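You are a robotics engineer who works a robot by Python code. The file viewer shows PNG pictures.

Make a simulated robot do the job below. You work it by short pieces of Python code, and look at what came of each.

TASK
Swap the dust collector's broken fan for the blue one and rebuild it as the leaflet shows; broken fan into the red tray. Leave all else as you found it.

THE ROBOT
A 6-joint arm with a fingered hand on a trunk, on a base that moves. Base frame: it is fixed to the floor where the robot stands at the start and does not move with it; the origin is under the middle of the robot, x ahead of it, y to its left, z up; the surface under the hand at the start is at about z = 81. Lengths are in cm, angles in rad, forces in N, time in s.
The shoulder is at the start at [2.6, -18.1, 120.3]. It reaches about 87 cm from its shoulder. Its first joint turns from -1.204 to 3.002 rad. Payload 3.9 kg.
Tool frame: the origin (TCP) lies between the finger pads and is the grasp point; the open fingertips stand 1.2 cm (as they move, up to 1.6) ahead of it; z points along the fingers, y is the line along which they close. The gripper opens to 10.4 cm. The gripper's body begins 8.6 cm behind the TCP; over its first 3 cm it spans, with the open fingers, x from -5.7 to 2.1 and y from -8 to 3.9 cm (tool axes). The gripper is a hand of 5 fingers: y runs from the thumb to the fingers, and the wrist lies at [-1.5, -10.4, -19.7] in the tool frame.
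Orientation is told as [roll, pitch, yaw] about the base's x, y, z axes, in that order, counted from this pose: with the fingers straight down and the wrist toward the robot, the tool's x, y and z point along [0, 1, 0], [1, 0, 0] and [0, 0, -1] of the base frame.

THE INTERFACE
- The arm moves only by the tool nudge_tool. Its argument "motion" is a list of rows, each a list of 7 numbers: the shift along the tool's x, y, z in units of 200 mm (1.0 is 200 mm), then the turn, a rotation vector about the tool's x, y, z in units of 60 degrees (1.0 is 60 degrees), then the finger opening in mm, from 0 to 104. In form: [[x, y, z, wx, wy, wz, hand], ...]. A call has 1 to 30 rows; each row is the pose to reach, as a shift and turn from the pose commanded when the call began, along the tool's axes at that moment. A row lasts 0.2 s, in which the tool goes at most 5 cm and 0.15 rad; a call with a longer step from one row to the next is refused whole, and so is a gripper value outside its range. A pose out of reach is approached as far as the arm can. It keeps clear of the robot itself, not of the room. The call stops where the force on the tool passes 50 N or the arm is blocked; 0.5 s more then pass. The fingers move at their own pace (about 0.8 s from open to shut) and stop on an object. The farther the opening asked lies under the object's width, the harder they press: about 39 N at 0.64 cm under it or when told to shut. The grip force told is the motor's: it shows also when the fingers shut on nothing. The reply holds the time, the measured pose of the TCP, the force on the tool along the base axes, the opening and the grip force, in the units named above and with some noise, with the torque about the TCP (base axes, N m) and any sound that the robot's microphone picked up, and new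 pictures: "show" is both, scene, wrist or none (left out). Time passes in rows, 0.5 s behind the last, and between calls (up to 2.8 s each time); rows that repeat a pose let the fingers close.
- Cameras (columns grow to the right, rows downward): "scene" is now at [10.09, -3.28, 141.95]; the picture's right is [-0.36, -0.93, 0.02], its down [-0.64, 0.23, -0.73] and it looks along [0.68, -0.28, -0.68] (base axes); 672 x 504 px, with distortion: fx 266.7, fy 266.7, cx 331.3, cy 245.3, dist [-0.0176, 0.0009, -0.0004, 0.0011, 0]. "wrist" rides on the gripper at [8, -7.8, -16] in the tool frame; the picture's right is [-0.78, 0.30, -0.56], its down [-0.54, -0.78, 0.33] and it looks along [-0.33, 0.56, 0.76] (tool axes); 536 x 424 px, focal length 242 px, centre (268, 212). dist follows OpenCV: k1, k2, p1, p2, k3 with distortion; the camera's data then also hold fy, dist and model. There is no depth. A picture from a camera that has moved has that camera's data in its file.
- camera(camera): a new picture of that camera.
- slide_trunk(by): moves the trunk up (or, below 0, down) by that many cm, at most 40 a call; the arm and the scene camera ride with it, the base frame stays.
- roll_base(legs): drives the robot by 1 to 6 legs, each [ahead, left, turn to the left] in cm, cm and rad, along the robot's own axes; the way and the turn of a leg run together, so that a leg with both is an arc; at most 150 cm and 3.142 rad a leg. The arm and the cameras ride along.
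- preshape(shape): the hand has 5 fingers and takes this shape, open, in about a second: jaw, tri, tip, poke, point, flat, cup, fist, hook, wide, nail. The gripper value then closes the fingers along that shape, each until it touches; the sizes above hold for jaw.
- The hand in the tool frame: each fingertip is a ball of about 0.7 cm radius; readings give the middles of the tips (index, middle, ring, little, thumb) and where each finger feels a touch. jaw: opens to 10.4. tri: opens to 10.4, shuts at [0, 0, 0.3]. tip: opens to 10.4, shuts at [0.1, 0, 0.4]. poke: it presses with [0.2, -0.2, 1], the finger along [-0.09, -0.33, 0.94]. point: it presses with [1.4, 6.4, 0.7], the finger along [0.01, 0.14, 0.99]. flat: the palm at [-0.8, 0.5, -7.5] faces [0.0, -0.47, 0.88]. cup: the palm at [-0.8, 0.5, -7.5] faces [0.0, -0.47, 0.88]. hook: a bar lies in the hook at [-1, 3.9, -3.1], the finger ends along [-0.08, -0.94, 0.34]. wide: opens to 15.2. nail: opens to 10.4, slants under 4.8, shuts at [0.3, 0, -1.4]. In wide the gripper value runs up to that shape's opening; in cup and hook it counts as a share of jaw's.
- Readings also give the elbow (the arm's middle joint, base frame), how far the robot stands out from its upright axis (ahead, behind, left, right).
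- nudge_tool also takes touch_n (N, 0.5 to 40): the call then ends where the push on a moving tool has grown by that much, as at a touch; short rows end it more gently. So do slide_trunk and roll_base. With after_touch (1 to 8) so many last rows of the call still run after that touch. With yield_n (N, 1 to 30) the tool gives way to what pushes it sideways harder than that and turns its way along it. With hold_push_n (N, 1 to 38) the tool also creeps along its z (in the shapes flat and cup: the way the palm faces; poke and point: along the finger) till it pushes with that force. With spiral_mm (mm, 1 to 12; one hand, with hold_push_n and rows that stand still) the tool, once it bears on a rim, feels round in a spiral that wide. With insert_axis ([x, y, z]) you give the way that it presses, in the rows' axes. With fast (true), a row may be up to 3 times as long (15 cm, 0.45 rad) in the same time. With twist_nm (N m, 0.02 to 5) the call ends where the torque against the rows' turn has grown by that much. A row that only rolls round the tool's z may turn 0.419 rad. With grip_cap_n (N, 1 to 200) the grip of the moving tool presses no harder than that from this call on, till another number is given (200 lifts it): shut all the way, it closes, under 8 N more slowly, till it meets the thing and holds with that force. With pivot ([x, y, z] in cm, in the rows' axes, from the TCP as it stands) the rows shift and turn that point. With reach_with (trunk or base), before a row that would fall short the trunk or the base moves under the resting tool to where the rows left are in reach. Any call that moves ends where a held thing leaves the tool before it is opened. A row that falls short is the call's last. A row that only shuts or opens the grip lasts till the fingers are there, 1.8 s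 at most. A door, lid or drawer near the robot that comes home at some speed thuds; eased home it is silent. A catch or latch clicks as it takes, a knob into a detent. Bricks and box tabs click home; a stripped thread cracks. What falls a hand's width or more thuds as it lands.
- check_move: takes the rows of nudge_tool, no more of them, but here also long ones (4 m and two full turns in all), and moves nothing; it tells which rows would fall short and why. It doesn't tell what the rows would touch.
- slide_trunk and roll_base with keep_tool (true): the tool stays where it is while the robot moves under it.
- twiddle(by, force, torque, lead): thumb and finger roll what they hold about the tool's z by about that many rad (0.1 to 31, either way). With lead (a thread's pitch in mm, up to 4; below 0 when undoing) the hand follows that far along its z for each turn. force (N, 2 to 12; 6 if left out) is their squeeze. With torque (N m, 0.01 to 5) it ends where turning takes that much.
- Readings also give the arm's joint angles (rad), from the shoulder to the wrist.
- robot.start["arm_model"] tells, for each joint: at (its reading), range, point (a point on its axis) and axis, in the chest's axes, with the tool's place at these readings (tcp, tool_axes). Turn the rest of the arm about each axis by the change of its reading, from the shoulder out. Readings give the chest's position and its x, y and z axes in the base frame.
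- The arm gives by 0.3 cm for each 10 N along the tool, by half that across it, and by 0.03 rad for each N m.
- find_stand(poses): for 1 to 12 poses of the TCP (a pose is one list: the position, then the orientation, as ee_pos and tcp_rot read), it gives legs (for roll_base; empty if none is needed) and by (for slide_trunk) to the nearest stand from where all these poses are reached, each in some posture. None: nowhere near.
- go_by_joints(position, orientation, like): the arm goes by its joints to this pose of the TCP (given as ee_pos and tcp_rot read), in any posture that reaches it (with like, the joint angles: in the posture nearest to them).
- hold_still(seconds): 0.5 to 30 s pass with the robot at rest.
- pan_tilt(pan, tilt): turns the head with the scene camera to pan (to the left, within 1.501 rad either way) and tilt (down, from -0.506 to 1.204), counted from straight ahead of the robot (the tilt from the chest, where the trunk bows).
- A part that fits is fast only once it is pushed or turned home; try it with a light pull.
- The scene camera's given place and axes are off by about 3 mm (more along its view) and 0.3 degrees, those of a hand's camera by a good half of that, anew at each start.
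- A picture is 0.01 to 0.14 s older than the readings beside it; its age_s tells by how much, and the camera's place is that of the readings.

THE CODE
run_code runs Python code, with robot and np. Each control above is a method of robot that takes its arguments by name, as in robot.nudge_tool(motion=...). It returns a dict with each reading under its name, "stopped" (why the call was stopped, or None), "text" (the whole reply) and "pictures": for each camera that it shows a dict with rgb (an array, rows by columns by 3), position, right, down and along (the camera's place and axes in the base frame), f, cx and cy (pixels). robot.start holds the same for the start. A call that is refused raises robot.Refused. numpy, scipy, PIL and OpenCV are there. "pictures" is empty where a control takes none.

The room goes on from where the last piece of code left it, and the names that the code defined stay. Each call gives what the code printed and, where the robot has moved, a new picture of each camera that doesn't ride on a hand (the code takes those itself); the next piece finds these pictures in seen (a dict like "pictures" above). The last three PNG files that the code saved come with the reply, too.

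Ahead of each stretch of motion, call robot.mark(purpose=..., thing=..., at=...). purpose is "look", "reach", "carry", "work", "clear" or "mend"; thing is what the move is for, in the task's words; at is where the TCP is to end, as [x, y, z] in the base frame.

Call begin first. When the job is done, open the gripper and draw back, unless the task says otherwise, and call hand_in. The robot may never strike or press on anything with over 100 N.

Request:
begin()

```text
The code runs in /workdir/runs/start0.
t: 0.0
ee_pos: [59.55, -13.38, 113.34]
tcp_rot: [0.003, 0.003, -0.001]
wrist_force: [-0.6, 0.3, -0.2]
wrist_torque: [0.0, -0.03, 0.02]
opening: 10.34
grip_force: 0.1
shape: jaw
fingertips: [[0.64, 5.83, 0.22], [-1.07, 5.87, 0.46], [-2.83, 5.87, 0.02], [-4.24, 5.65, -1.94], [-0.05, -5.9, 0.1]]
joint angles: [1.138, -0.269, 0.0, 1.574, -0.269, -2.005, -0.002]
elbow: [32.19, -9.35, 108.06]
trunk travel left (down, up): [-30.9, 14.8]
robot x, y, heading: [0.41, -0.19, 0.003]
stands out: [67.2, 28.4, 28.4, 28.4]
chest position: [-1.23, -0.29, 120.52]
chest axes: [[0.9981, 0.0001, -0.061], [0.0, 1.0, 0.0014], [0.061, -0.0014, 0.9981]]
head pan, tilt: [-0.372, 0.695]
at 0 s; pictures: scene
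```

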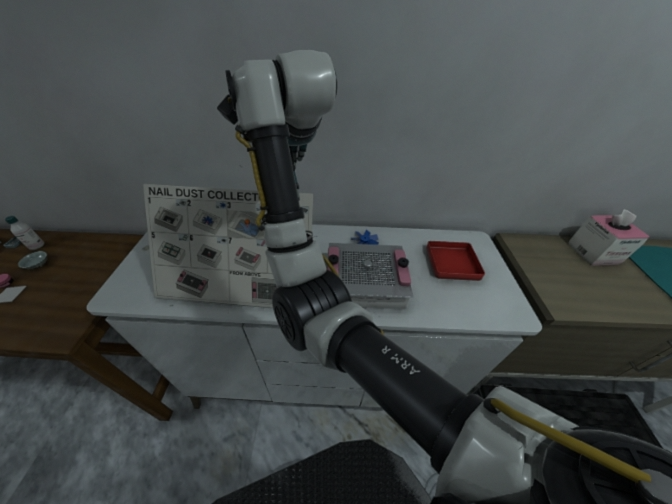

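```python
import numpy as np, cv2
from PIL import Image
print({k:v for k,v in robot.start.items() if k not in('pictures','text')})
s=robot.camera(camera='scene'); w=robot.camera(camera='wrist')
print(s['text']); print(w['text'])
S=s['pictures']['scene']; W=w['pictures']['wrist']
for P in (S,W): print({k:v for k,v in P.items() if k!='rgb'})
def save(name,img,box=None,sc=3,gam=1.0):
    a=img
    if box is not None: a=a[box[1]:box[3],box[0]:box[2]]
    a=cv2.resize(a,None,fx=sc,fy=sc,interpolation=cv2.INTER_CUBIC)
    if gam!=1.0: a=(255*(a/255.)**gam).astype(np.uint8)
    Image.fromarray(a).save(name)
save('a.png',S['rgb'],(130,170,330,320),6,0.7)
save('b.png',S['rgb'],(300,210,520,330),6,0.7)
save('c.png',W['rgb'],None,2,0.8)
```

```text
{'stopped': None, 't': 0.0, 'ee_pos': [59.55, -13.38, 113.34], 'tcp_rot': [0.003, 0.003, -0.001], 'wrist_force': [-0.6, 0.3, -0.2], 'wrist_torque': [0.0, -0.03, 0.02], 'opening': 10.34, 'grip_force': 0.1, 'shape': 'jaw', 'fingertips': [[0.64, 5.83, 0.22], [-1.07, 5.87, 0.46], [-2.83, 5.87, 0.02], [-4.24, 5.65, -1.94], [-0.05, -5.9, 0.1]], 'joint angles': [1.138, -0.269, 0.0, 1.574, -0.269, -2.005, -0.002], 'elbow': [32.19, -9.35, 108.06], 'trunk travel left (down, up)': [-30.9, 14.8], 'robot x, y, heading': [0.41, -0.19, 0.003], 'stands out': [67.2, 28.4, 28.4, 28.4], 'chest position': [-1.23, -0.29, 120.52], 'chest axes': [[0.9981, 0.0001, -0.061], [0.0, 1.0, 0.0014], [0.061, -0.0014, 0.9981]], 'head pan, tilt': [-0.372, 0.695], 'arm_model': {'at': [1.13708, -0.26843, 0.0, 1.57481, -0.26913, -2.00608, -0.0014], 'range': [[-1.15192, 2.96706], [-0.40143, 2.56563], [0.0, 0.0], [0.03491, 2.51327], [-2.86234, 2.86234], [-2.00713, 2.00713], [-3.00197, 3.00197]], 'point': [[3.74, -10.99, 0.11], [3.74, -17.96, 0.12], [12.44, -15.34, -3.89], [33.97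, -9.2, -10.53], [40.62, -8.41, -2.9], [49.16, -14.58, 15.86], [52.73, -14.59, 11.68]], 'axis': [[-0.0001, -1.0, 0.0014], [-0.4183, -0.0012, -0.9083], [0.0, 0.0, 0.0], [0.2408, -0.9644, -0.1096], [0.4148, 0.0002, 0.9099], [-0.0012, -1.0, 0.0007], [0.6502, -0.0013, -0.7597]], 'slides': [False, False, False, False, False, False, False], 'tcp': [60.81, -13.11, -3.18], 'tool_axes': [[0.0, 1.0, -0.0017], [0.9981, 0.0001, 0.0621], [0.0621, -0.0017, -0.9981]]}}
taken
taken
{'position': array([ 10.09,  -3.28, 141.95]), 'right': array([-0.3623, -0.9318,  0.0209]), 'down': array([-0.6422,  0.2333, -0.7302]), 'along': array([ 0.6755, -0.2779, -0.6829]), 'f': 266.7, 'cx': 331.3, 'cy': 245.3, 'fy': 266.7, 'dist': array([-0.0176,  0.0009, -0.0004,  0.0011,  0.    ]), 'model': 'radial', 'age_s': 0.081}
{'position': array([ 51.7 ,  -5.53, 129.3 ]), 'right': array([ 0.295 , -0.7765,  0.5569]), 'down': array([-0.7774, -0.5339, -0.3326]), 'along': array([ 0.5556, -0.3348, -0.7611]), 'f': 241.8, 'cx': 268.0, 'cy': 212.0, 'age_s': 0.106}
at 0 s; pictures: a.png, b.png, c.png
```

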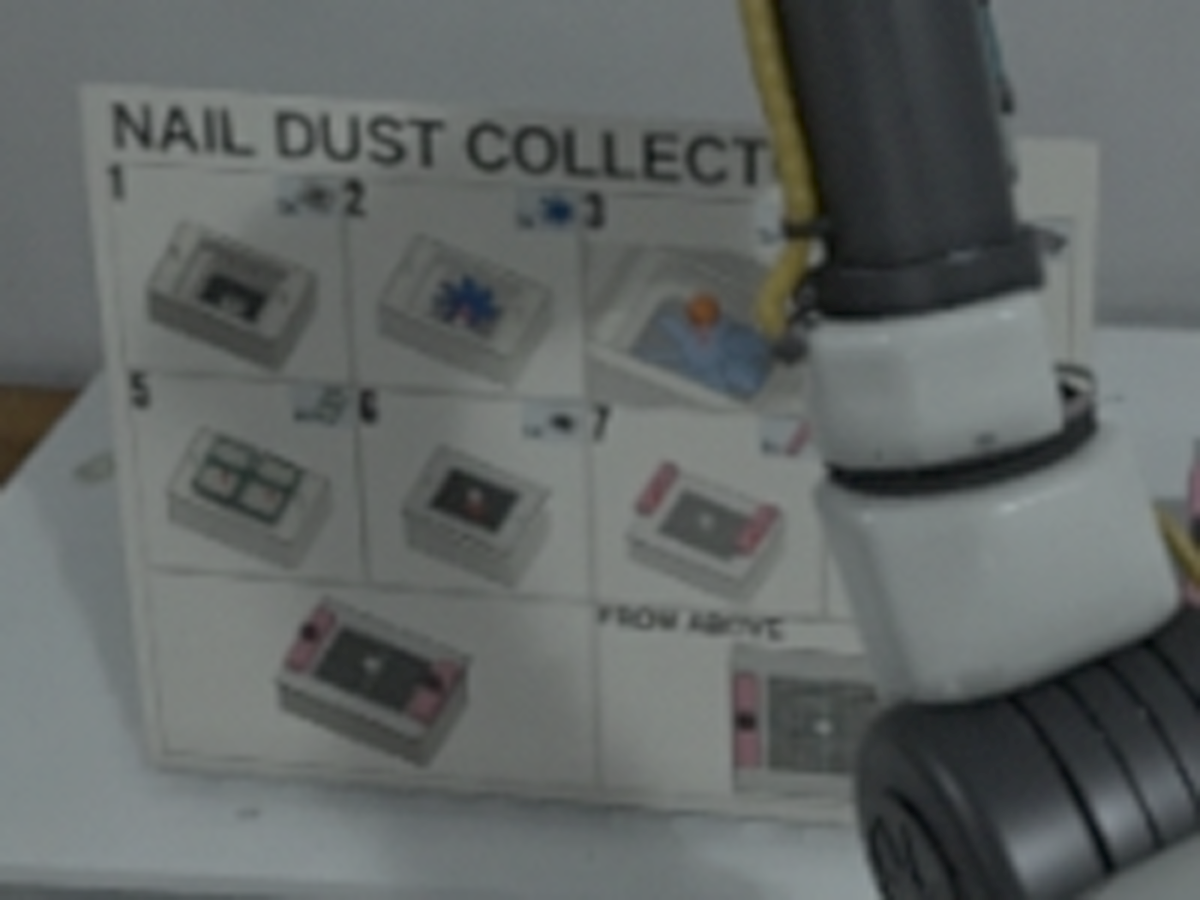

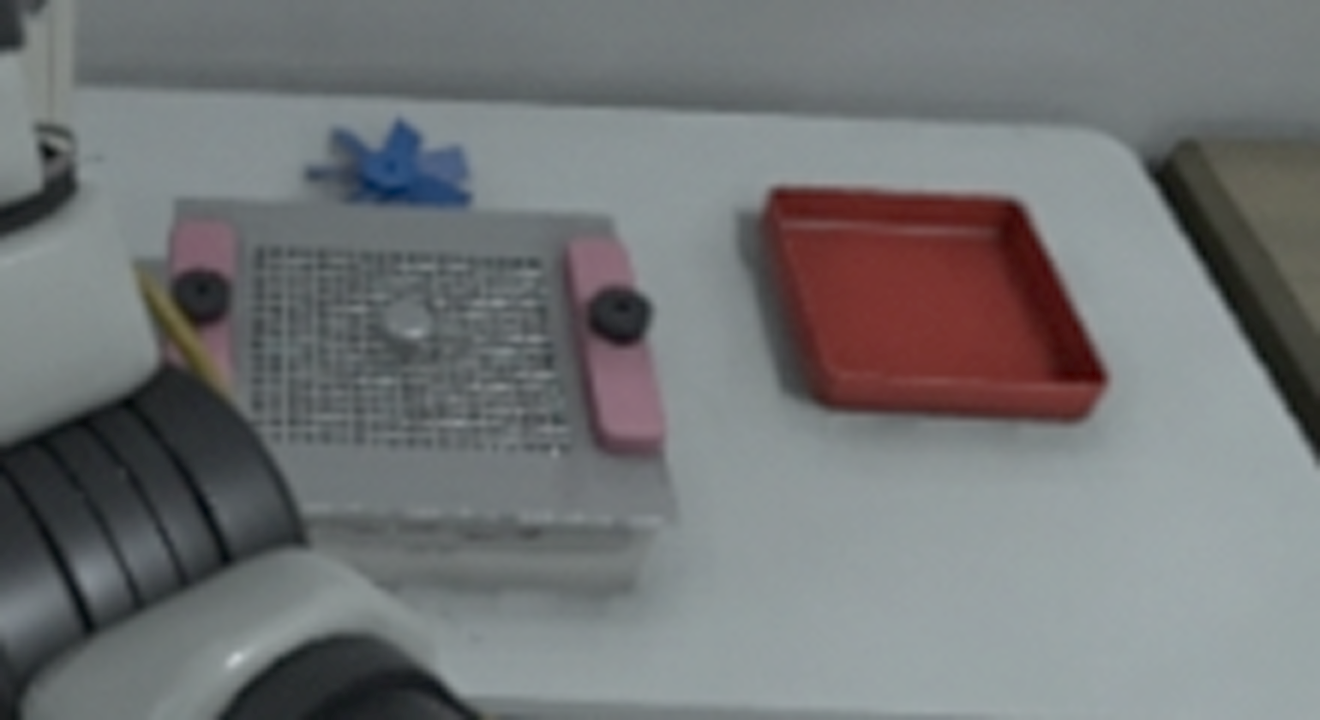

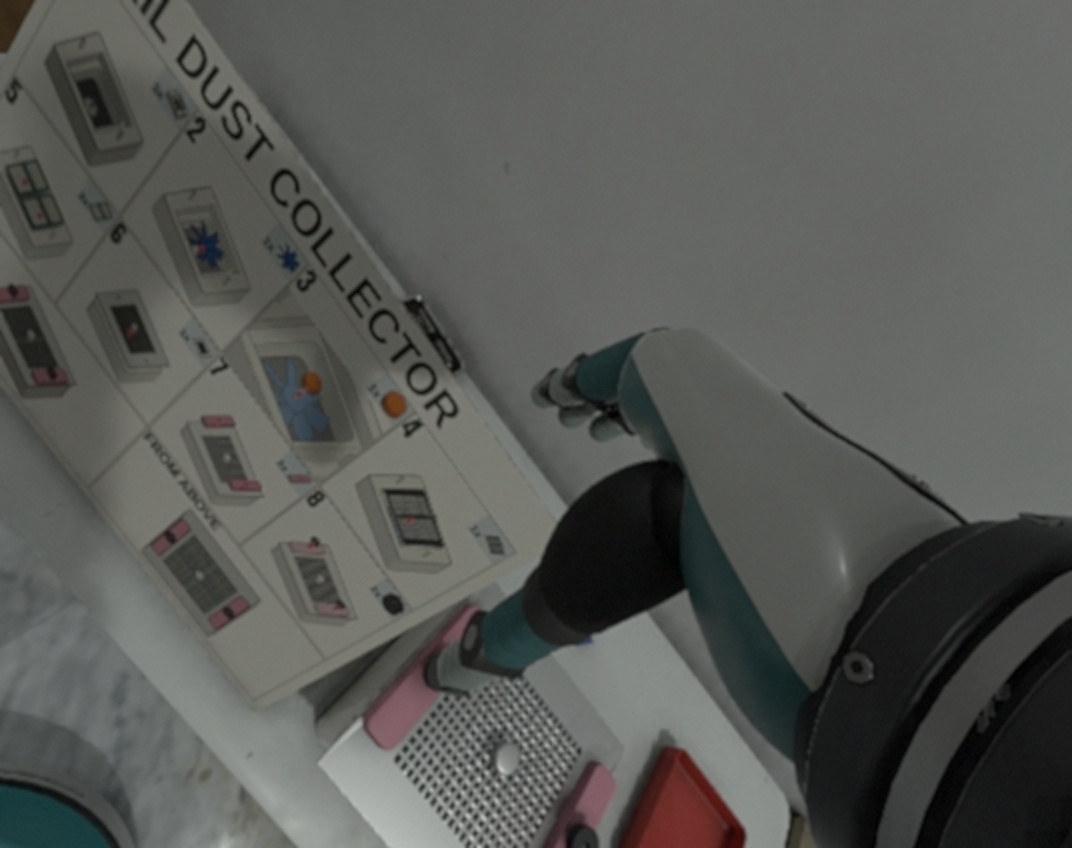

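```python
from scipy.spatial.transform import Rotation as Rot
def grab(cam,n=8):
    ps=[robot.camera(camera=cam)['pictures'][cam] for i in range(n)]
    P=dict(ps[-1]); P['rgb']=np.clip(np.mean([p['rgb'].astype(float) for p in ps],0),0,255).astype(np.uint8)
    for k in('position','right','down','along'): P[k]=np.mean([p[k] for p in ps],0)
    return P
def Kd(P):
    return np.array([[P['f'],0,P['cx']],[0,P.get('fy',P['f']),P['cy']],[0,0,1.]]), np.array(P.get('dist',np.zeros(5)),float)
def Rc(P): return np.array([P['right'],P['down'],P['along']],float)
def ray(P,uv):
    K,d=Kd(P); n=cv2.undistortPoints(np.array([[uv]],float),K,d)[0,0]
    v=Rc(P).T@np.array([n[0],n[1],1.]); return v/np.linalg.norm(v)
def onz(P,uv,z):
    v=ray(P,uv); p=np.array(P['position']); return p+v*(z-p[2])/v[2]
def proj(P,X):
    X=np.atleast_2d(np.array(X,float)); K,d=Kd(P)
    c=(X-np.array(P['position']))@Rc(P).T
    x=c[:,0]/c[:,2]; y=c[:,1]/c[:,2]; r2=x*x+y*y
    k=1+d[0]*r2+d[1]*r2**2+d[4]*r2**3
    xx=x*k+2*d[2]*x*y+d[3]*(r2+2*x*x); yy=y*k+d[2]*(r2+2*y*y)+2*d[3]*x*y
    return np.c_[K[0,0]*xx+K[0,2],K[1,1]*yy+K[1,2]]
def tri(obs):
    A=np.zeros((3,3)); b=np.zeros(3)
    for P,uv in obs:
        v=ray(P,uv); M=np.eye(3)-np.outer(v,v); A+=M; b+=M@np.array(P['position'])
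    X=np.linalg.solve(A,b)
    return X,[np.round(proj(P,X)[0]-uv,1) for P,uv in obs]
S0=grab('scene',12); W0=grab('wrist',12)
# leaflet corners in the wrist picture
src=np.float32([[163,226],[273.5,272],[128.5,353],[45,243]])
img=W0['rgb']
save('a.png',np.ascontiguousarray(np.rot90(img[0:360,0:300],1)),None,4,0.65)
print(tri([(S0,(368,263.3)),(W0,(254,379.5))]))
print(tri([(S0,(403.3,262.3)),(W0,(291,419))]))
print(tri([(S0,(313,193.5)),(W0,(281,258))]))
print(tri([(S0,(412.7,296.5)),(W0,(281,258))]))
save('b.png',S0['rgb'],(60,160,560,360),3,0.7)
```

```text
(array([ 51.71011868, -31.11461117,  89.75976864]), [array([-0.3,  0.2]), array([0.6, 0.1])])
(array([ 48.47812688, -39.99379344,  90.02881201]), [array([-0.4,  0.5]), array([1. , 0.2])])
(array([ 64.2266939 , -19.96039093, 106.11112507]), [array([-1.2,  1.1]), array([3.3, 0.6])])
(array([-78.72560238, 121.6505101 , 339.98080288]), [array([11.3, 16.4]), array([  4.5, -13.9])])
at 0 s; pictures: a.png, b.png
```

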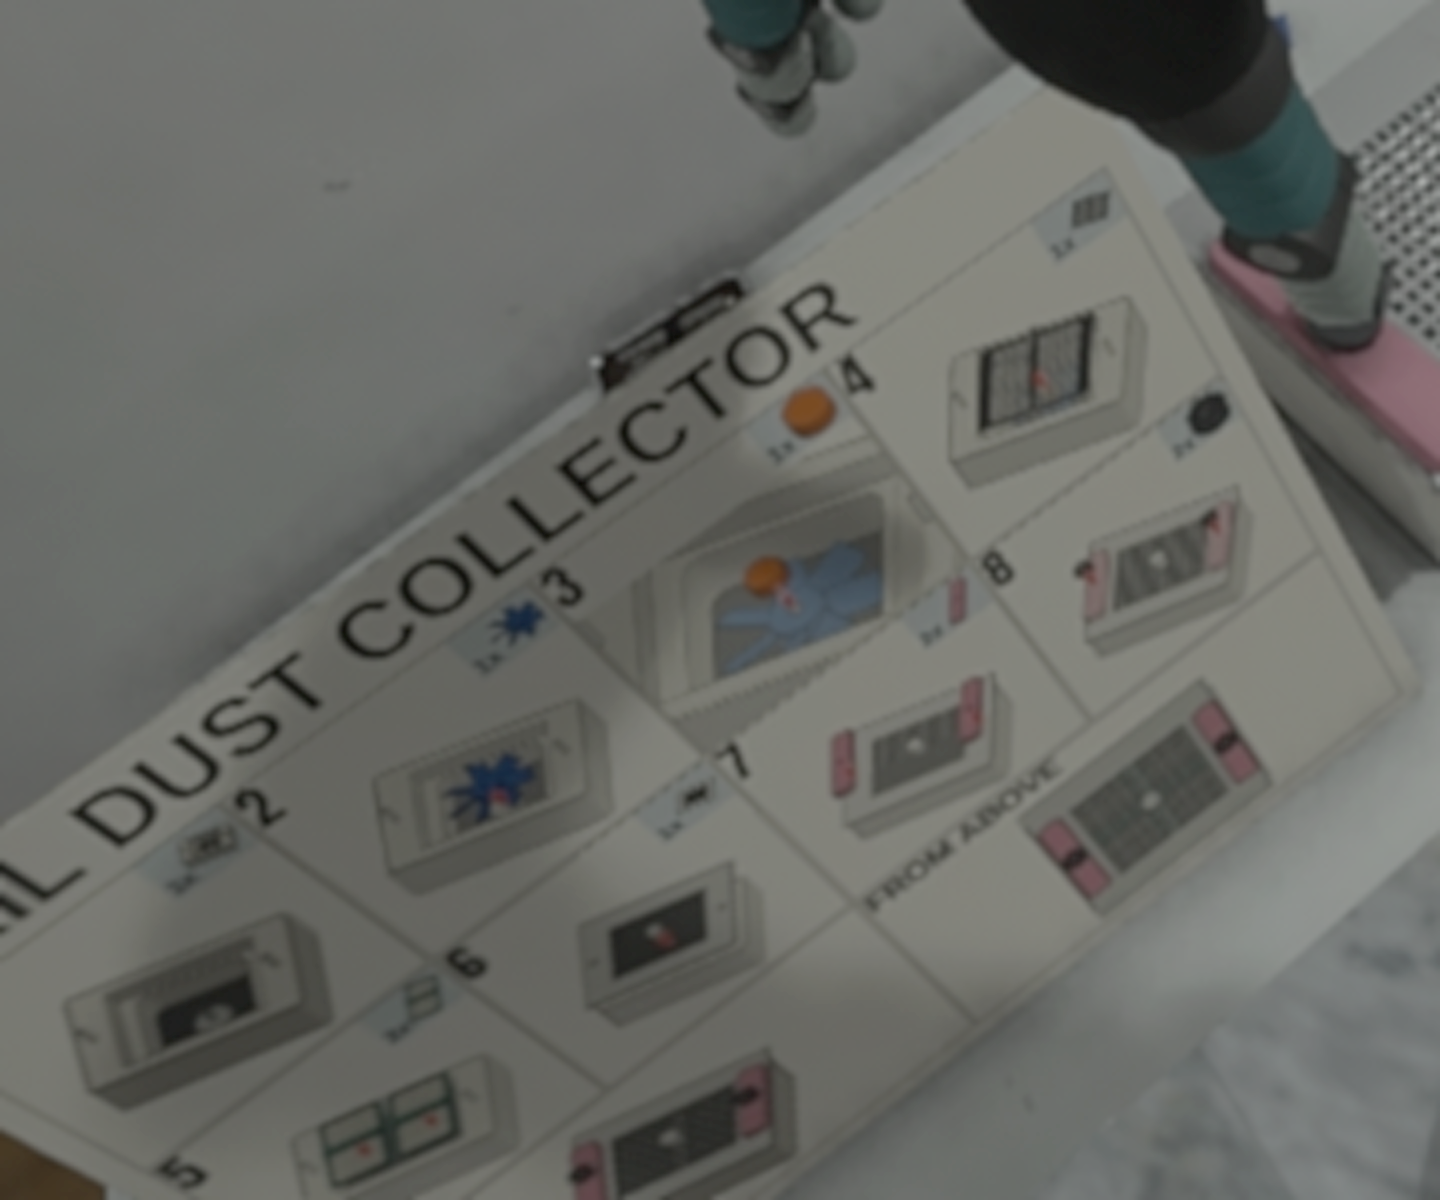

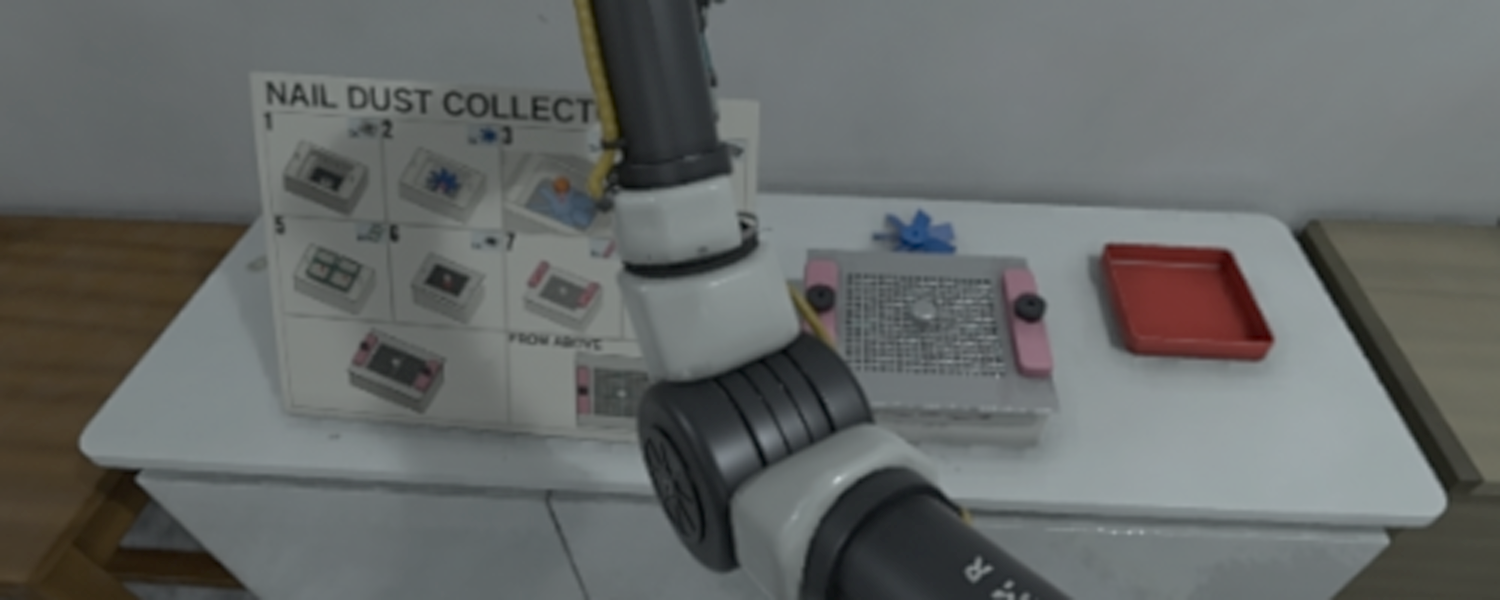

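```python
def ortho(P,z,xr,yr,ppc=20,gam=0.7,name=None,grid=5,marks=None):
    # picture: up = +x, left = +y
    xs=np.arange(xr[1],xr[0],-1/ppc); ys=np.arange(yr[1],yr[0],-1/ppc)
    Y,X=np.meshgrid(ys,xs)
    uv=proj(P,np.c_[X.ravel(),Y.ravel(),np.full(X.size,z)]).astype(np.float32)
    im=cv2.remap(P['rgb'],uv[:,0].reshape(X.shape),uv[:,1].reshape(X.shape),cv2.INTER_CUBIC)
    im=(255*(im/255.)**gam).astype(np.uint8).copy()
    if grid:
        for x in np.arange(np.ceil(xr[0]/grid)*grid,xr[1],grid):
            r=int((xr[1]-x)*ppc); cv2.line(im,(0,r),(14,r),(255,255,0),1); cv2.putText(im,'%g'%x,(15,r+4),0,0.45,(255,255,0),1)
            for y in np.arange(np.ceil(yr[0]/grid)*grid,yr[1],grid):
                cv2.drawMarker(im,(int((yr[1]-y)*ppc),r),(255,255,0),0,5,1)
        for y in np.arange(np.ceil(yr[0]/grid)*grid,yr[1],grid):
            c=int((yr[1]-y)*ppc); cv2.putText(im,'%g'%y,(c-10,14),0,0.45,(255,255,0),1)
    if marks is not None:
        for m in marks: cv2.drawMarker(im,(int((yr[1]-m[1])*ppc),int((xr[1]-m[0])*ppc)),(0,255,0),0,11,1)
    if name: Image.fromarray(im).save(name)
    return im
ortho(S0,81,(15,100),(-85,45),11,name='a.png');
ortho(S0,88,(30,70),(-50,-10),25,name='b.png');
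ortho(W0,88,(30,70),(-50,-10),25,name='c.png');
for n,uv in dict(fl=(86,309),fr=(543,333),br=(487,231),fan=(365.5,238),tray=(455,263)).items(): print(n,onz(S0,uv,81))
```

```text
fl [69.5443709  41.90340399 81.        ]
fr [ 21.56429707 -66.79814389  81.        ]
br [ 58.12702512 -84.03724672  81.        ]
fan [ 69.78291813 -40.55266404  81.        ]
tray [ 49.29056608 -62.00971054  81.        ]
at 0 s; pictures: a.png, b.png, c.png
```

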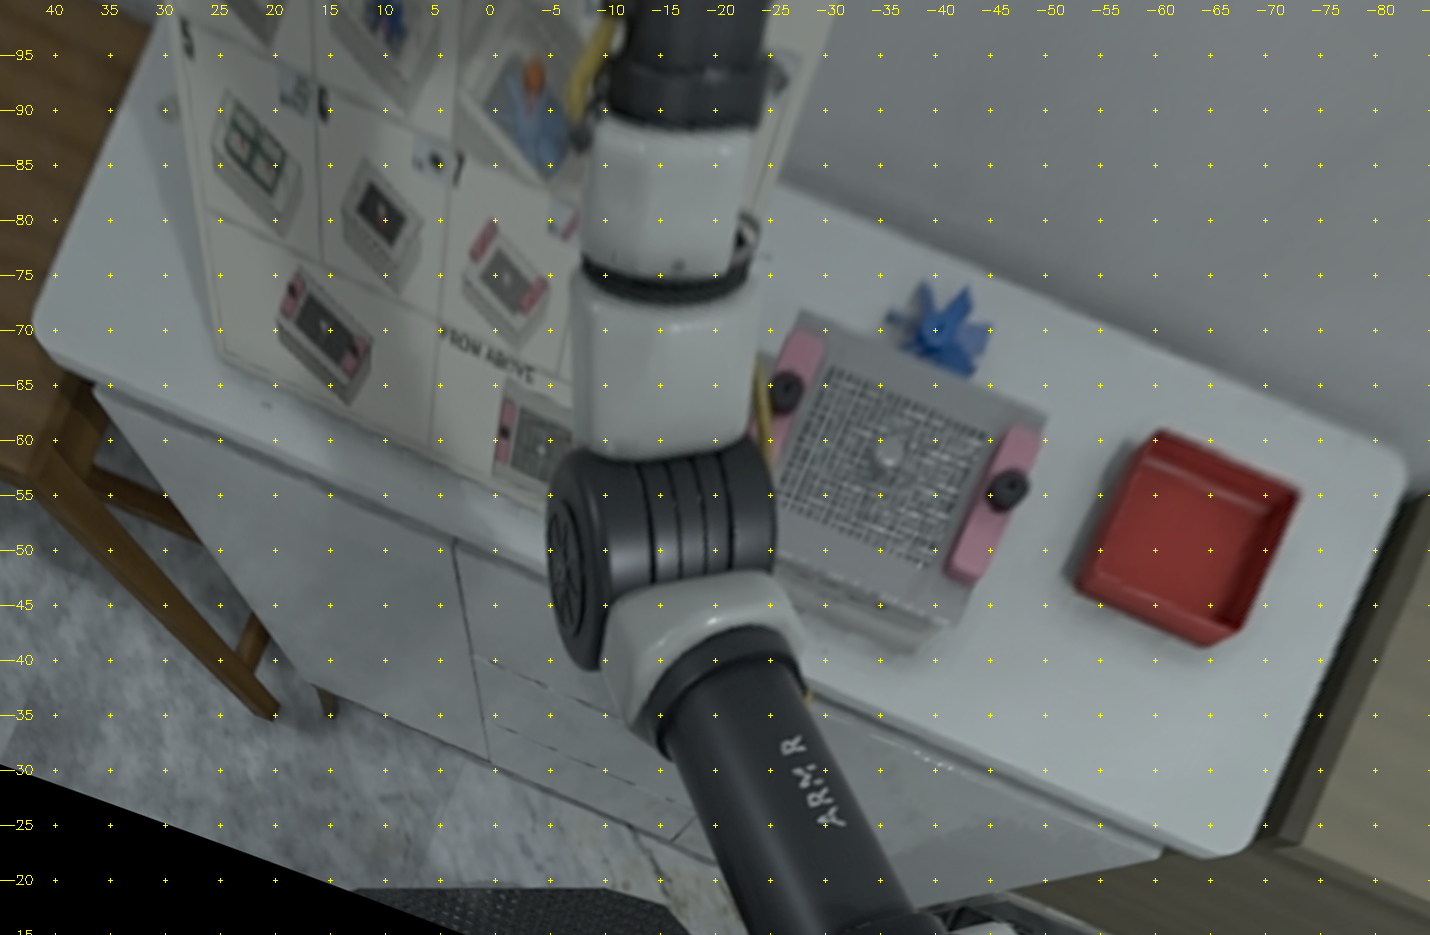

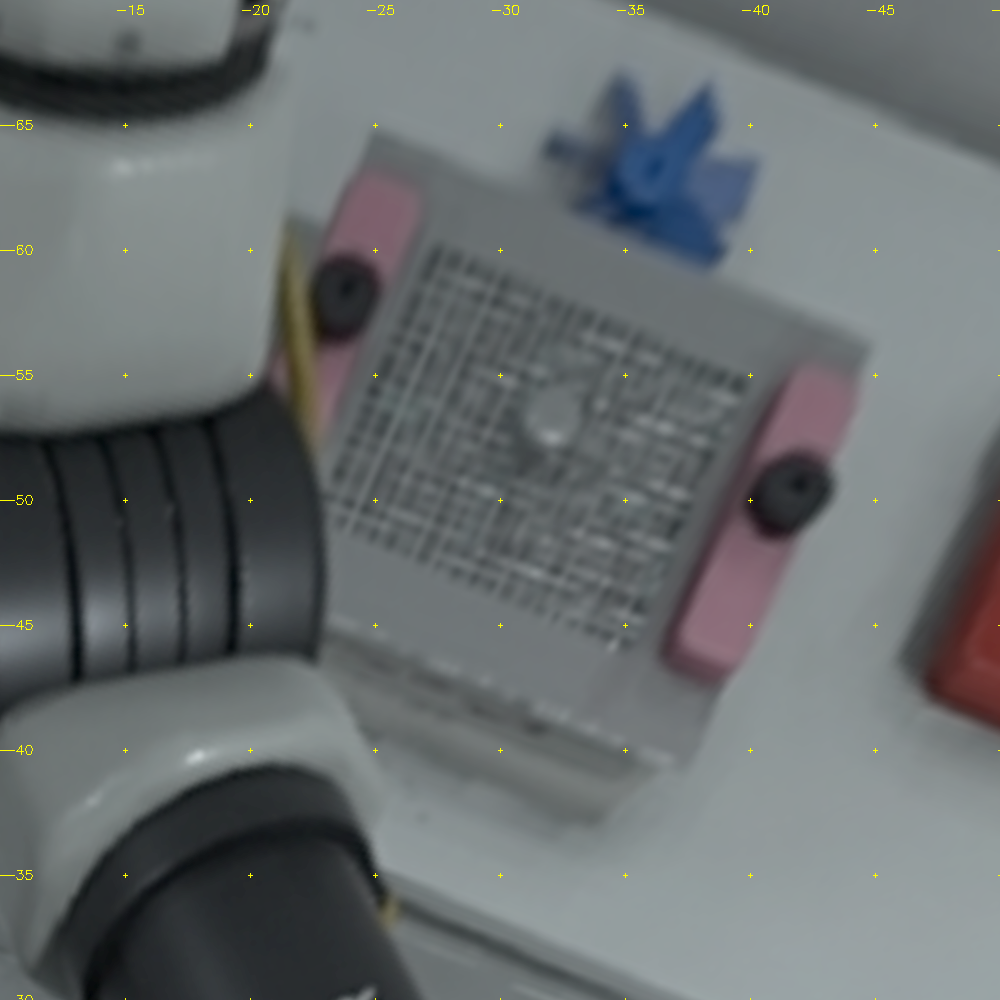

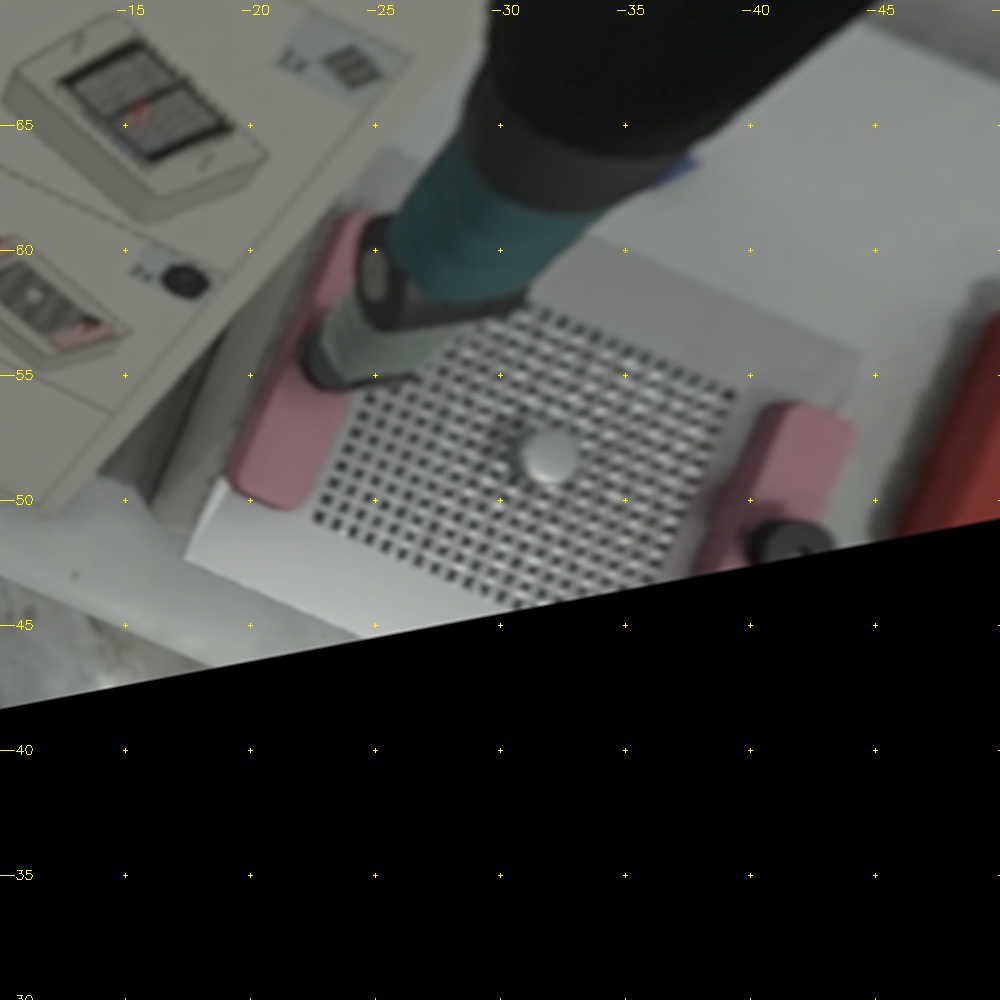

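```python
from scipy.optimize import least_squares
AM=robot.start['arm_model']
q0=np.array(AM['at']); QR=np.array(AM['range']); PT=np.array(AM['point']); AX=np.array(AM['axis'])
T0p=np.array(AM['tcp']); T0R=np.array(AM['tool_axes']).T
B=np.array([[0,1,0],[1,0,0],[0,0,-1.]]).T
def rotm(rpy): return Rot.from_euler('xyz',rpy).as_matrix()@B
def rpy_of(R): return Rot.from_matrix(R@B.T).as_euler('xyz')
def fk(q,pts=False):
    R=np.eye(3); t=np.zeros(3); out=[]
    for i in range(7):
        out.append(R@PT[i]+t)
        if i==2: continue
        Ri=Rot.from_rotvec(AX[i]/np.linalg.norm(AX[i])*(q[i]-q0[i])).as_matrix()
        t=R@(PT[i]-Ri@PT[i])+t; R=R@Ri
    if pts: return out
    return R@T0p+t,R@T0R
IDX=[0,1,3,4,5,6]
def ik(p,R,cp,cR,seed):
    pl=cR.T@(np.array(p)-cp); Rl=cR.T@R
    def f(x):
        q=np.zeros(7); q[IDX]=x; a,b=fk(q)
        return np.r_[a-pl,20*Rot.from_matrix(b@Rl.T).as_rotvec()]
    s=np.clip(np.array(seed)[IDX],QR[IDX,0]+1e-3,QR[IDX,1]-1e-3)
    r=least_squares(f,s,bounds=(QR[IDX,0],QR[IDX,1]),max_nfev=60)
    q=np.zeros(7); q[IDX]=r.x
    return q,np.linalg.norm(r.fun)
TH=-0.40
U=np.array([np.cos(TH),np.sin(TH),0]); V=np.array([-np.sin(TH),np.cos(TH),0]); Z=np.array([0,0,1.])
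def w(u,v,z): return u*U+v*V+z*Z
def uvz(p): p=np.array(p); return np.array([p@U,p@V,p[2]])
cp0=np.array(robot.start['chest position']); cR0=np.array(robot.start['chest axes']).T
tests={'Lnut':(59.7,0.7,90),'Lhigh':(59.7,0.7,99),'Rnut':(59.7,-18,90),'fan':(59.7,-8.5,84),'blue':(80,-10,83),'tray':(70,-37,85),'lid':(54,-43,84),'near':(50,-25,83),'far':(78,-25,83)}
def evalstand(u,v,h,dz=0):
    Rz=Rot.from_euler('z',h).as_matrix(); cp=w(u,v,0)+Rz@(cp0-np.array([0.41,-0.19,0]))+Z*dz; cR=Rz@cR0
    print('stand',u,v,h,dz)
    for n,t in tests.items():
        s=n+': '; seed=q0
        for yaw in(0,0.8,1.57):
            q,e=ik(w(*t),rotm([0,0,TH+yaw]),cp,cR,seed); seed=q
            s+=' %s e%.1f |'%(np.round(q[IDX],1),e)
        print(s)
np.set_printoptions(suppress=True,linewidth=200,precision=3)
evalstand(0.4,0,0); evalstand(10,0,TH); evalstand(10,-8,TH); evalstand(10,-8,TH,8)
```

```text
stand 0.4 0 0 0
Lnut:  [ 0.5 -0.1  1.7 -0.4 -1.6  0.3] e0.0 | [ 0.5  0.1  1.8  0.4 -1.7 -0.3] e0.0 | [ 0.7  0.3  1.5  0.9 -1.9 -0.9] e0.0 |
Lhigh:  [ 0.7 -0.1  1.8 -0.4 -1.8  0.2] e0.0 | [ 0.7  0.1  1.9  0.4 -1.9 -0.2] e0.0 | [ 0.9  0.3  1.6  1.  -2.  -0.7] e0.2 |
Rnut:  [ 0.3  0.6  2.   0.3 -1.6  0.6] e0.0 | [ 0.2  0.9  1.9  1.1 -1.3 -0.1] e0.0 | [ 0.5  0.8  1.5  1.4 -1.7 -1. ] e0.0 |
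fan:  [ 0.3  0.1  1.8 -0.1 -1.5  0.4] e0.0 | [ 0.3  0.4  1.8  0.7 -1.4 -0.2] e0.0 | [ 0.6  0.5  1.5  1.1 -1.7 -1. ] e0.0 |
blue:  [ 1.   0.2  0.6 -0.  -0.9  0.3] e0.0 | [ 1.2  0.3  0.3  0.6 -1.  -0.9] e1.8 | [ 1.2  0.4  0.3  0.8 -1.3 -1.6] e6.7 |
tray:  [ 0.4  0.9  1.3  0.7 -1.1  0.2] e0.0 | [ 0.9  0.9  0.7  1.1 -1.3 -1.1] e0.0 | [ 1.1  0.8  0.4  0.9 -1.6 -1.9] e4.5 |
lid:  [-0.5  1.5  1.6  1.2 -0.6  0.6] e6.3 | [-0.7  1.7  1.2  2.9 -0.8 -1.5] e1.9 | [ 0.3  1.2  1.   1.8 -1.6 -1.7] e0.0 |
near:  [-0.6  1.3  2.2  0.3 -1.   1.4] e1.1 | [-0.5  1.5  2.   1.3 -0.5  0.1] e3.3 | [-0.2  1.3  1.8  1.9 -1.1 -1.2] e0.0 |
far:  [ 0.9  0.5  0.8  0.3 -1.   0.1] e0.0 | [ 1.2  0.6  0.3  0.8 -1.1 -1.1] e1.9 | [ 1.2  0.6  0.3  0.8 -1.4 -1.7] e7.0 |
stand 10 0 -0.4 0
Lnut:  [ 0.5 -0.4  1.8 -0.1 -1.7 -0. ] e8.6 | [ 0.5 -0.4  1.8  0.2 -1.8 -0.6] e3.1 | [ 0.7 -0.4  1.6  0.4 -2.  -1.2] e1.5 |
Lhigh:  [ 0.7 -0.4  1.8 -0.1 -2.   0. ] e9.0 | [ 0.7 -0.4  1.8  0.2 -2.  -0.5] e3.6 | [ 0.8 -0.3  1.7  0.6 -2.  -1. ] e5.6 |
Rnut:  [ 0.4 -0.2  2.  -0.2 -1.7 -0.1] e0.0 | [ 0.5  0.1  2.   0.6 -1.8 -0.5] e0.0 | [ 0.6  0.2  1.7  1.  -2.  -1.1] e1.7 |
fan:  [ 0.3 -0.4  1.8 -0.3 -1.5 -0.1] e2.3 | [ 0.4 -0.2  1.8  0.2 -1.7 -0.7] e0.0 | [ 0.6 -0.1  1.6  0.6 -2.  -1.2] e0.0 |
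blue:  [ 0.9 -0.2  0.8 -0.3 -1.   0.2] e0.0 | [ 1.2 -0.1  0.4  0.4 -1.1 -0.9] e0.0 | [ 1.3 -0.   0.3  0.6 -1.3 -1.6] e4.9 |
tray:  [ 0.6  0.4  1.4  0.4 -1.3 -0.1] e0.0 | [ 0.8  0.5  1.   0.9 -1.5 -1. ] e0.0 | [ 1.3  0.4  0.3  0.7 -1.7 -1.9] e2.4 |
lid:  [-0.1  1.   2.   0.8 -1.   0.4] e0.0 | [ 0.1  1.   1.7  1.5 -1.2 -0.8] e0.0 | [ 0.6  0.7  1.3  1.3 -1.9 -1.6] e0.0 |
near:  [-0.   0.1  2.3  0.1 -1.5  0.1] e0.0 | [ 0.   0.6  2.2  0.9 -1.4 -0.4] e0.0 | [ 0.3  0.5  1.9  1.3 -1.9 -1.1] e0.0 |
far:  [ 0.8  0.   1.   0.  -1.1 -0. ] e0.0 | [ 1.2  0.2  0.5  0.6 -1.2 -1. ] e0.0 | [ 1.3  0.2  0.3  0.7 -1.5 -1.8] e4.9 |
stand 10 -8 -0.4 0
Lnut:  [ 0.6 -0.4  1.6  0.  -1.7  0.1] e13.2 | [ 0.6 -0.4  1.6  0.3 -1.8 -0.6] e7.6 | [ 0.8 -0.4  1.4  0.5 -2.  -1.1] e3.5 |
Lhigh:  [ 0.8 -0.4  1.6  0.1 -1.9  0.2] e13.7 | [ 0.8 -0.4  1.7  0.4 -2.  -0.4] e8.2 | [ 0.9 -0.4  1.4  0.6 -2.  -0.9] e4.8 |
Rnut:  [ 0.4 -0.4  1.9 -0.3 -1.7 -0.1] e2.0 | [ 0.5 -0.2  1.9  0.3 -1.9 -0.6] e0.0 | [ 0.6  0.   1.7  0.8 -2.  -1.1] e2.6 |
fan:  [ 0.4 -0.4  1.7 -0.1 -1.5 -0. ] e7.2 | [ 0.4 -0.4  1.7  0.1 -1.7 -0.7] e1.8 | [ 0.6 -0.3  1.5  0.4 -2.  -1.2] e0.0 |
blue:  [ 1.  -0.3  0.6 -0.4 -1.   0.4] e0.0 | [ 1.3 -0.2  0.2  0.4 -0.9 -0.8] e0.3 | [ 1.3 -0.2  0.3  0.6 -1.2 -1.5] e5.1 |
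tray:  [ 0.6  0.2  1.5  0.2 -1.4 -0. ] e0.0 | [ 0.7  0.3  1.3  0.8 -1.5 -0.8] e0.0 | [ 1.3  0.3  0.3  0.7 -1.7 -1.8] e0.4 |
lid:  [ 0.   0.7  2.1  0.5 -1.3  0.3] e0.0 | [ 0.1  0.9  1.9  1.2 -1.3 -0.5] e0.0 | [ 0.5  0.7  1.6  1.4 -1.9 -1.3] e0.0 |
near:  [ 0.  -0.3  2.2 -0.3 -1.5 -0.2] e0.0 | [ 0.1  0.1  2.2  0.6 -1.7 -0.5] e0.0 | [ 0.3  0.2  2.   1.  -2.  -1.1] e0.2 |
far:  [ 0.8 -0.1  1.  -0.1 -1.1  0.1] e0.0 | [ 1.   0.   0.7  0.5 -1.3 -0.9] e0.0 | [ 1.3  0.1  0.3  0.6 -1.4 -1.7] e3.9 |
stand 10 -8 -0.4 8
Lnut:  [ 0.5 -0.4  1.5  0.  -1.4 -0. ] e12.2 | [ 0.5 -0.4  1.5  0.3 -1.5 -0.7] e6.6 | [ 0.7 -0.4  1.2  0.4 -1.8 -1.2] e2.6 |
Lhigh:  [ 0.6 -0.4  1.6  0.  -1.7  0.1] e13.3 | [ 0.6 -0.4  1.6  0.3 -1.8 -0.6] e7.7 | [ 0.8 -0.4  1.4  0.5 -2.  -1.1] e3.6 |
Rnut:  [ 0.3 -0.4  1.8 -0.3 -1.4 -0.1] e1.1 | [ 0.4 -0.2  1.8  0.3 -1.7 -0.7] e0.0 | [ 0.6 -0.1  1.5  0.6 -2.  -1.3] e0.0 |
fan:  [ 0.3 -0.4  1.6 -0.2 -1.2 -0. ] e5.9 | [ 0.3 -0.4  1.6  0.1 -1.4 -0.8] e0.5 | [ 0.6 -0.3  1.3  0.4 -1.7 -1.4] e0.0 |
blue:  [ 1.1 -0.3  0.1 -0.5 -0.6  0.6] e0.7 | [ 1.1 -0.2  0.2  0.4 -0.8 -0.8] e2.3 | [ 1.2 -0.2  0.3  0.6 -1.1 -1.6] e6.9 |
tray:  [ 0.5  0.1  1.3  0.2 -1.2 -0. ] e0.0 | [ 0.7  0.3  1.1  0.7 -1.4 -0.9] e0.0 | [ 1.1  0.3  0.3  0.7 -1.5 -1.9] e1.9 |
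lid:  [-0.   0.5  1.9  0.4 -1.1  0.2] e0.0 | [ 0.1  0.7  1.7  1.1 -1.3 -0.7] e0.0 | [ 0.4  0.6  1.4  1.2 -1.8 -1.5] e0.0 |
near:  [-0.1 -0.3  2.  -0.2 -1.3 -0.1] e0.0 | [ 0.   0.1  2.   0.5 -1.5 -0.7] e0.0 | [ 0.2  0.2  1.8  0.9 -1.9 -1.3] e0.0 |
far:  [ 0.8 -0.1  0.8 -0.1 -0.9  0.1] e0.0 | [ 1.1  0.   0.3  0.6 -1.  -1.1] e0.7 | [ 1.2  0.   0.3  0.7 -1.3 -1.7] e5.7 |
at 0 s; pictures: none, as the robot has not moved
```

```python
import time
poses=[((59.7,0.7,90),0.4),((59.7,0.7,97),0.4),((59.7,0.7,88),1.57),((59.7,0.7,94),1.57),((59.7,-18,94),1.57),((59.7,-18,90),0.4),((59.7,-8.5,95),1.57),((59.7,-8.5,84),0),((59.7,-5,94),0),
((80,-10,83),0),((70,-37,85),0),((54,-45,83),0.3),((54,-45,83),0.0),((52,-27,82),0),((54,-27,82),1.57),((80,-23,82),0),((70,-50,82),0)]
def score(u,v,h,dz=0,verbose=False):
    Rz=Rot.from_euler('z',h).as_matrix(); cp=w(u,v,0)+Rz@(cp0-np.array([0.41,-0.19,0]))+Z*dz; cR=Rz@cR0
    E=[];M=[]
    for t,yaw in poses:
        q,e=ik(w(*t),rotm([0,0,TH+yaw]),cp,cR,[0.5,0.3,0,1.6,0.5,-1.5,-0.3])
        m=np.min(np.minimum(q[IDX]-QR[IDX,0],QR[IDX,1]-q[IDX])); E.append(e); M.append(m)
        if verbose: print(t,yaw,np.round(q[IDX],2),round(e,2))
    return round(sum(E),1),round(min(M),2),round(float(np.mean(np.minimum(M,0.3))),3)
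res=[]
t0=time.time()
for u in(4,9,13):
  for v in(-8,0,6):
    for h in(-0.3,-0.15,0):
      for dz in(0,6):
        if time.time()-t0<100: res.append((score(u,v,h,dz),(u,v,h,dz)))
res.sort(key=lambda r:(r[0][0],-r[0][2]))
for r in res[:14]: print(r)
print(len(res)); score(*res[0][1],verbose=True)
```

```text
((np.float64(0.5), np.float64(0.07), 0.219), (4, 0, -0.15, 6))
((np.float64(2.4), np.float64(0.0), 0.19), (9, 6, -0.3, 6))
((np.float64(3.4), np.float64(0.0), 0.243), (9, 6, -0.15, 6))
((np.float64(3.8), np.float64(0.08), 0.257), (4, 6, -0.15, 6))
((np.float64(4.1), np.float64(0.0), 0.199), (9, 0, -0.15, 6))
((np.float64(4.1), np.float64(0.0), 0.18), (13, 6, -0.3, 6))
((np.float64(5.3), np.float64(0.0), 0.175), (4, -8, -0.15, 6))
((np.float64(5.6), np.float64(0.09), 0.244), (4, -8, 0, 6))
((np.float64(6.7), np.float64(0.0), 0.267), (4, 0, 0, 6))
((np.float64(6.9), np.float64(0.0), 0.199), (4, 0, -0.15, 0))
((np.float64(7.0), np.float64(0.0), 0.213), (4, 6, -0.15, 0))
((np.float64(7.8), np.float64(0.0), 0.172), (4, 6, -0.3, 0))
((np.float64(8.2), np.float64(0.0), 0.172), (9, 6, -0.3, 0))
((np.float64(8.4), np.float64(0.0), 0.257), (4, 6, 0, 6))
54
(59.7, 0.7, 90) 0.4 [ 0.42 -0.26  1.74 -0.16 -1.46 -0.17] 0.0
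(59.7, 0.7, 97) 0.4 [ 0.54 -0.29  1.82 -0.19 -1.66 -0.18] 0.0
(59.7, 0.7, 88) 1.57 [ 0.64  0.01  1.44  0.65 -1.79 -1.1 ] 0.0
(59.7, 0.7, 94) 1.57 [ 0.7   0.02  1.54  0.69 -1.92 -1.  ] 0.0
(59.7, -18, 94) 1.57 [ 0.6   0.55  1.57  1.2  -1.85 -1.05] 0.0
(59.7, -18, 90) 0.4 [ 0.25  0.41  1.92  0.46 -1.44  0.01] 0.0
(59.7, -8.5, 95) 1.57 [ 0.66  0.28  1.62  0.96 -1.93 -0.96] 0.0
(59.7, -8.5, 84) 0 [ 0.28 -0.1   1.71 -0.25 -1.3   0.23] 0.0
(59.7, -5, 94) 0 [ 0.44 -0.24  1.83 -0.38 -1.56  0.14] 0.0
(80, -10, 83) 0 [ 1.12  0.05  0.23 -0.17 -0.66  0.31] 0.0
(70, -37, 85) 0 [ 0.49  0.62  1.21  0.53 -1.06  0.05] 0.0
(54, -45, 83) 0.3 [-0.52  1.38  1.63  1.32 -0.36  0.03] 0.0
(54, -45, 83) 0.0 [-0.56  1.31  1.68  0.69 -0.43  0.81] 0.0
(52, -27, 82) 0 [-0.19  0.6   2.    0.26 -1.11  0.54] 0.0
(54, -27, 82) 1.57 [ 0.27  0.73  1.48  1.36 -1.58 -1.33] 0.0
(80, -23, 82) 0 [ 1.11  0.25  0.22  0.13 -0.63 -0.01] 0.29
(70, -50, 82) 0 [ 0.94  0.72  0.33  0.8  -0.79 -0.62] 0.21
at 0 s; pictures: none, as the robot has not moved
```

```python
robot.mark(purpose='reach',thing='thumb nuts of the dust collector',at=[62,-22,118])
r=robot.slide_trunk(by=5); print(r['text'])
r=robot.roll_base(legs=[[5.8,0.5,-0.15]]); print(r['text'])
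S1=grab('scene',10); W1=grab('wrist',10)
save('a.png',S1['rgb'],(60,140,600,380),2.6,0.7)
save('b.png',W1['rgb'],None,2.5,0.7)
```

```text
t: 1.3
ee_pos: [59.67, -13.47, 118.33]
tcp_rot: [-0.001, -0.001, 0.001]
wrist_force: [0.3, 1.2, 0.6]
wrist_torque: [-0.01, -0.01, 0.01]
opening: 10.34
grip_force: 0.1
shape: jaw
fingertips: [[0.64, 5.83, 0.22], [-1.07, 5.87, 0.46], [-2.83, 5.87, 0.02], [-4.24, 5.65, -1.94], [-0.05, -5.9, 0.1]]
joint angles: [1.11, -0.262, 0.0, 1.541, -0.258, -1.976, 0.007]
elbow: [31.34, -9.53, 113.2]
trunk travel left (down, up): [-35.9, 9.8]
robot x, y, heading: [0.41, -0.19, 0.003]
stands out: [67.2, 28.4, 28.4, 28.4]
chest position: [-1.83, -0.16, 125.47]
chest axes: [[0.9996, 0.0, -0.0288], [0.0, 1.0, 0.0014], [0.0288, -0.0014, 0.9996]]
head pan, tilt: [-0.372, 0.695]
t: 3.1
ee_pos: [62.7, -21.96, 118.28]
tcp_rot: [0.0, -0.003, -0.15]
wrist_force: [-0.2, -0.8, 0.6]
wrist_torque: [0.01, -0.01, 0.01]
opening: 10.36
grip_force: 0.1
shape: jaw
fingertips: [[0.64, 5.83, 0.22], [-1.07, 5.87, 0.46], [-2.83, 5.87, 0.02], [-4.24, 5.65, -1.94], [-0.05, -5.9, 0.1]]
joint angles: [1.112, -0.262, 0.0, 1.545, -0.258, -1.981, 0.007]
elbow: [35.8, -13.85, 112.95]
trunk travel left (down, up): [-35.9, 9.8]
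robot x, y, heading: [5.96, -0.28, -0.152]
stands out: [67.1, 32.3, 28.4, 28.4]
chest position: [3.75, 0.28, 125.49]
chest axes: [[0.9883, -0.1501, -0.0286], [0.1502, 0.9887, 0.0014], [0.0281, -0.0057, 0.9996]]
head pan, tilt: [-0.372, 0.695]
at 3 s; pictures: scene, a.png, b.png
```

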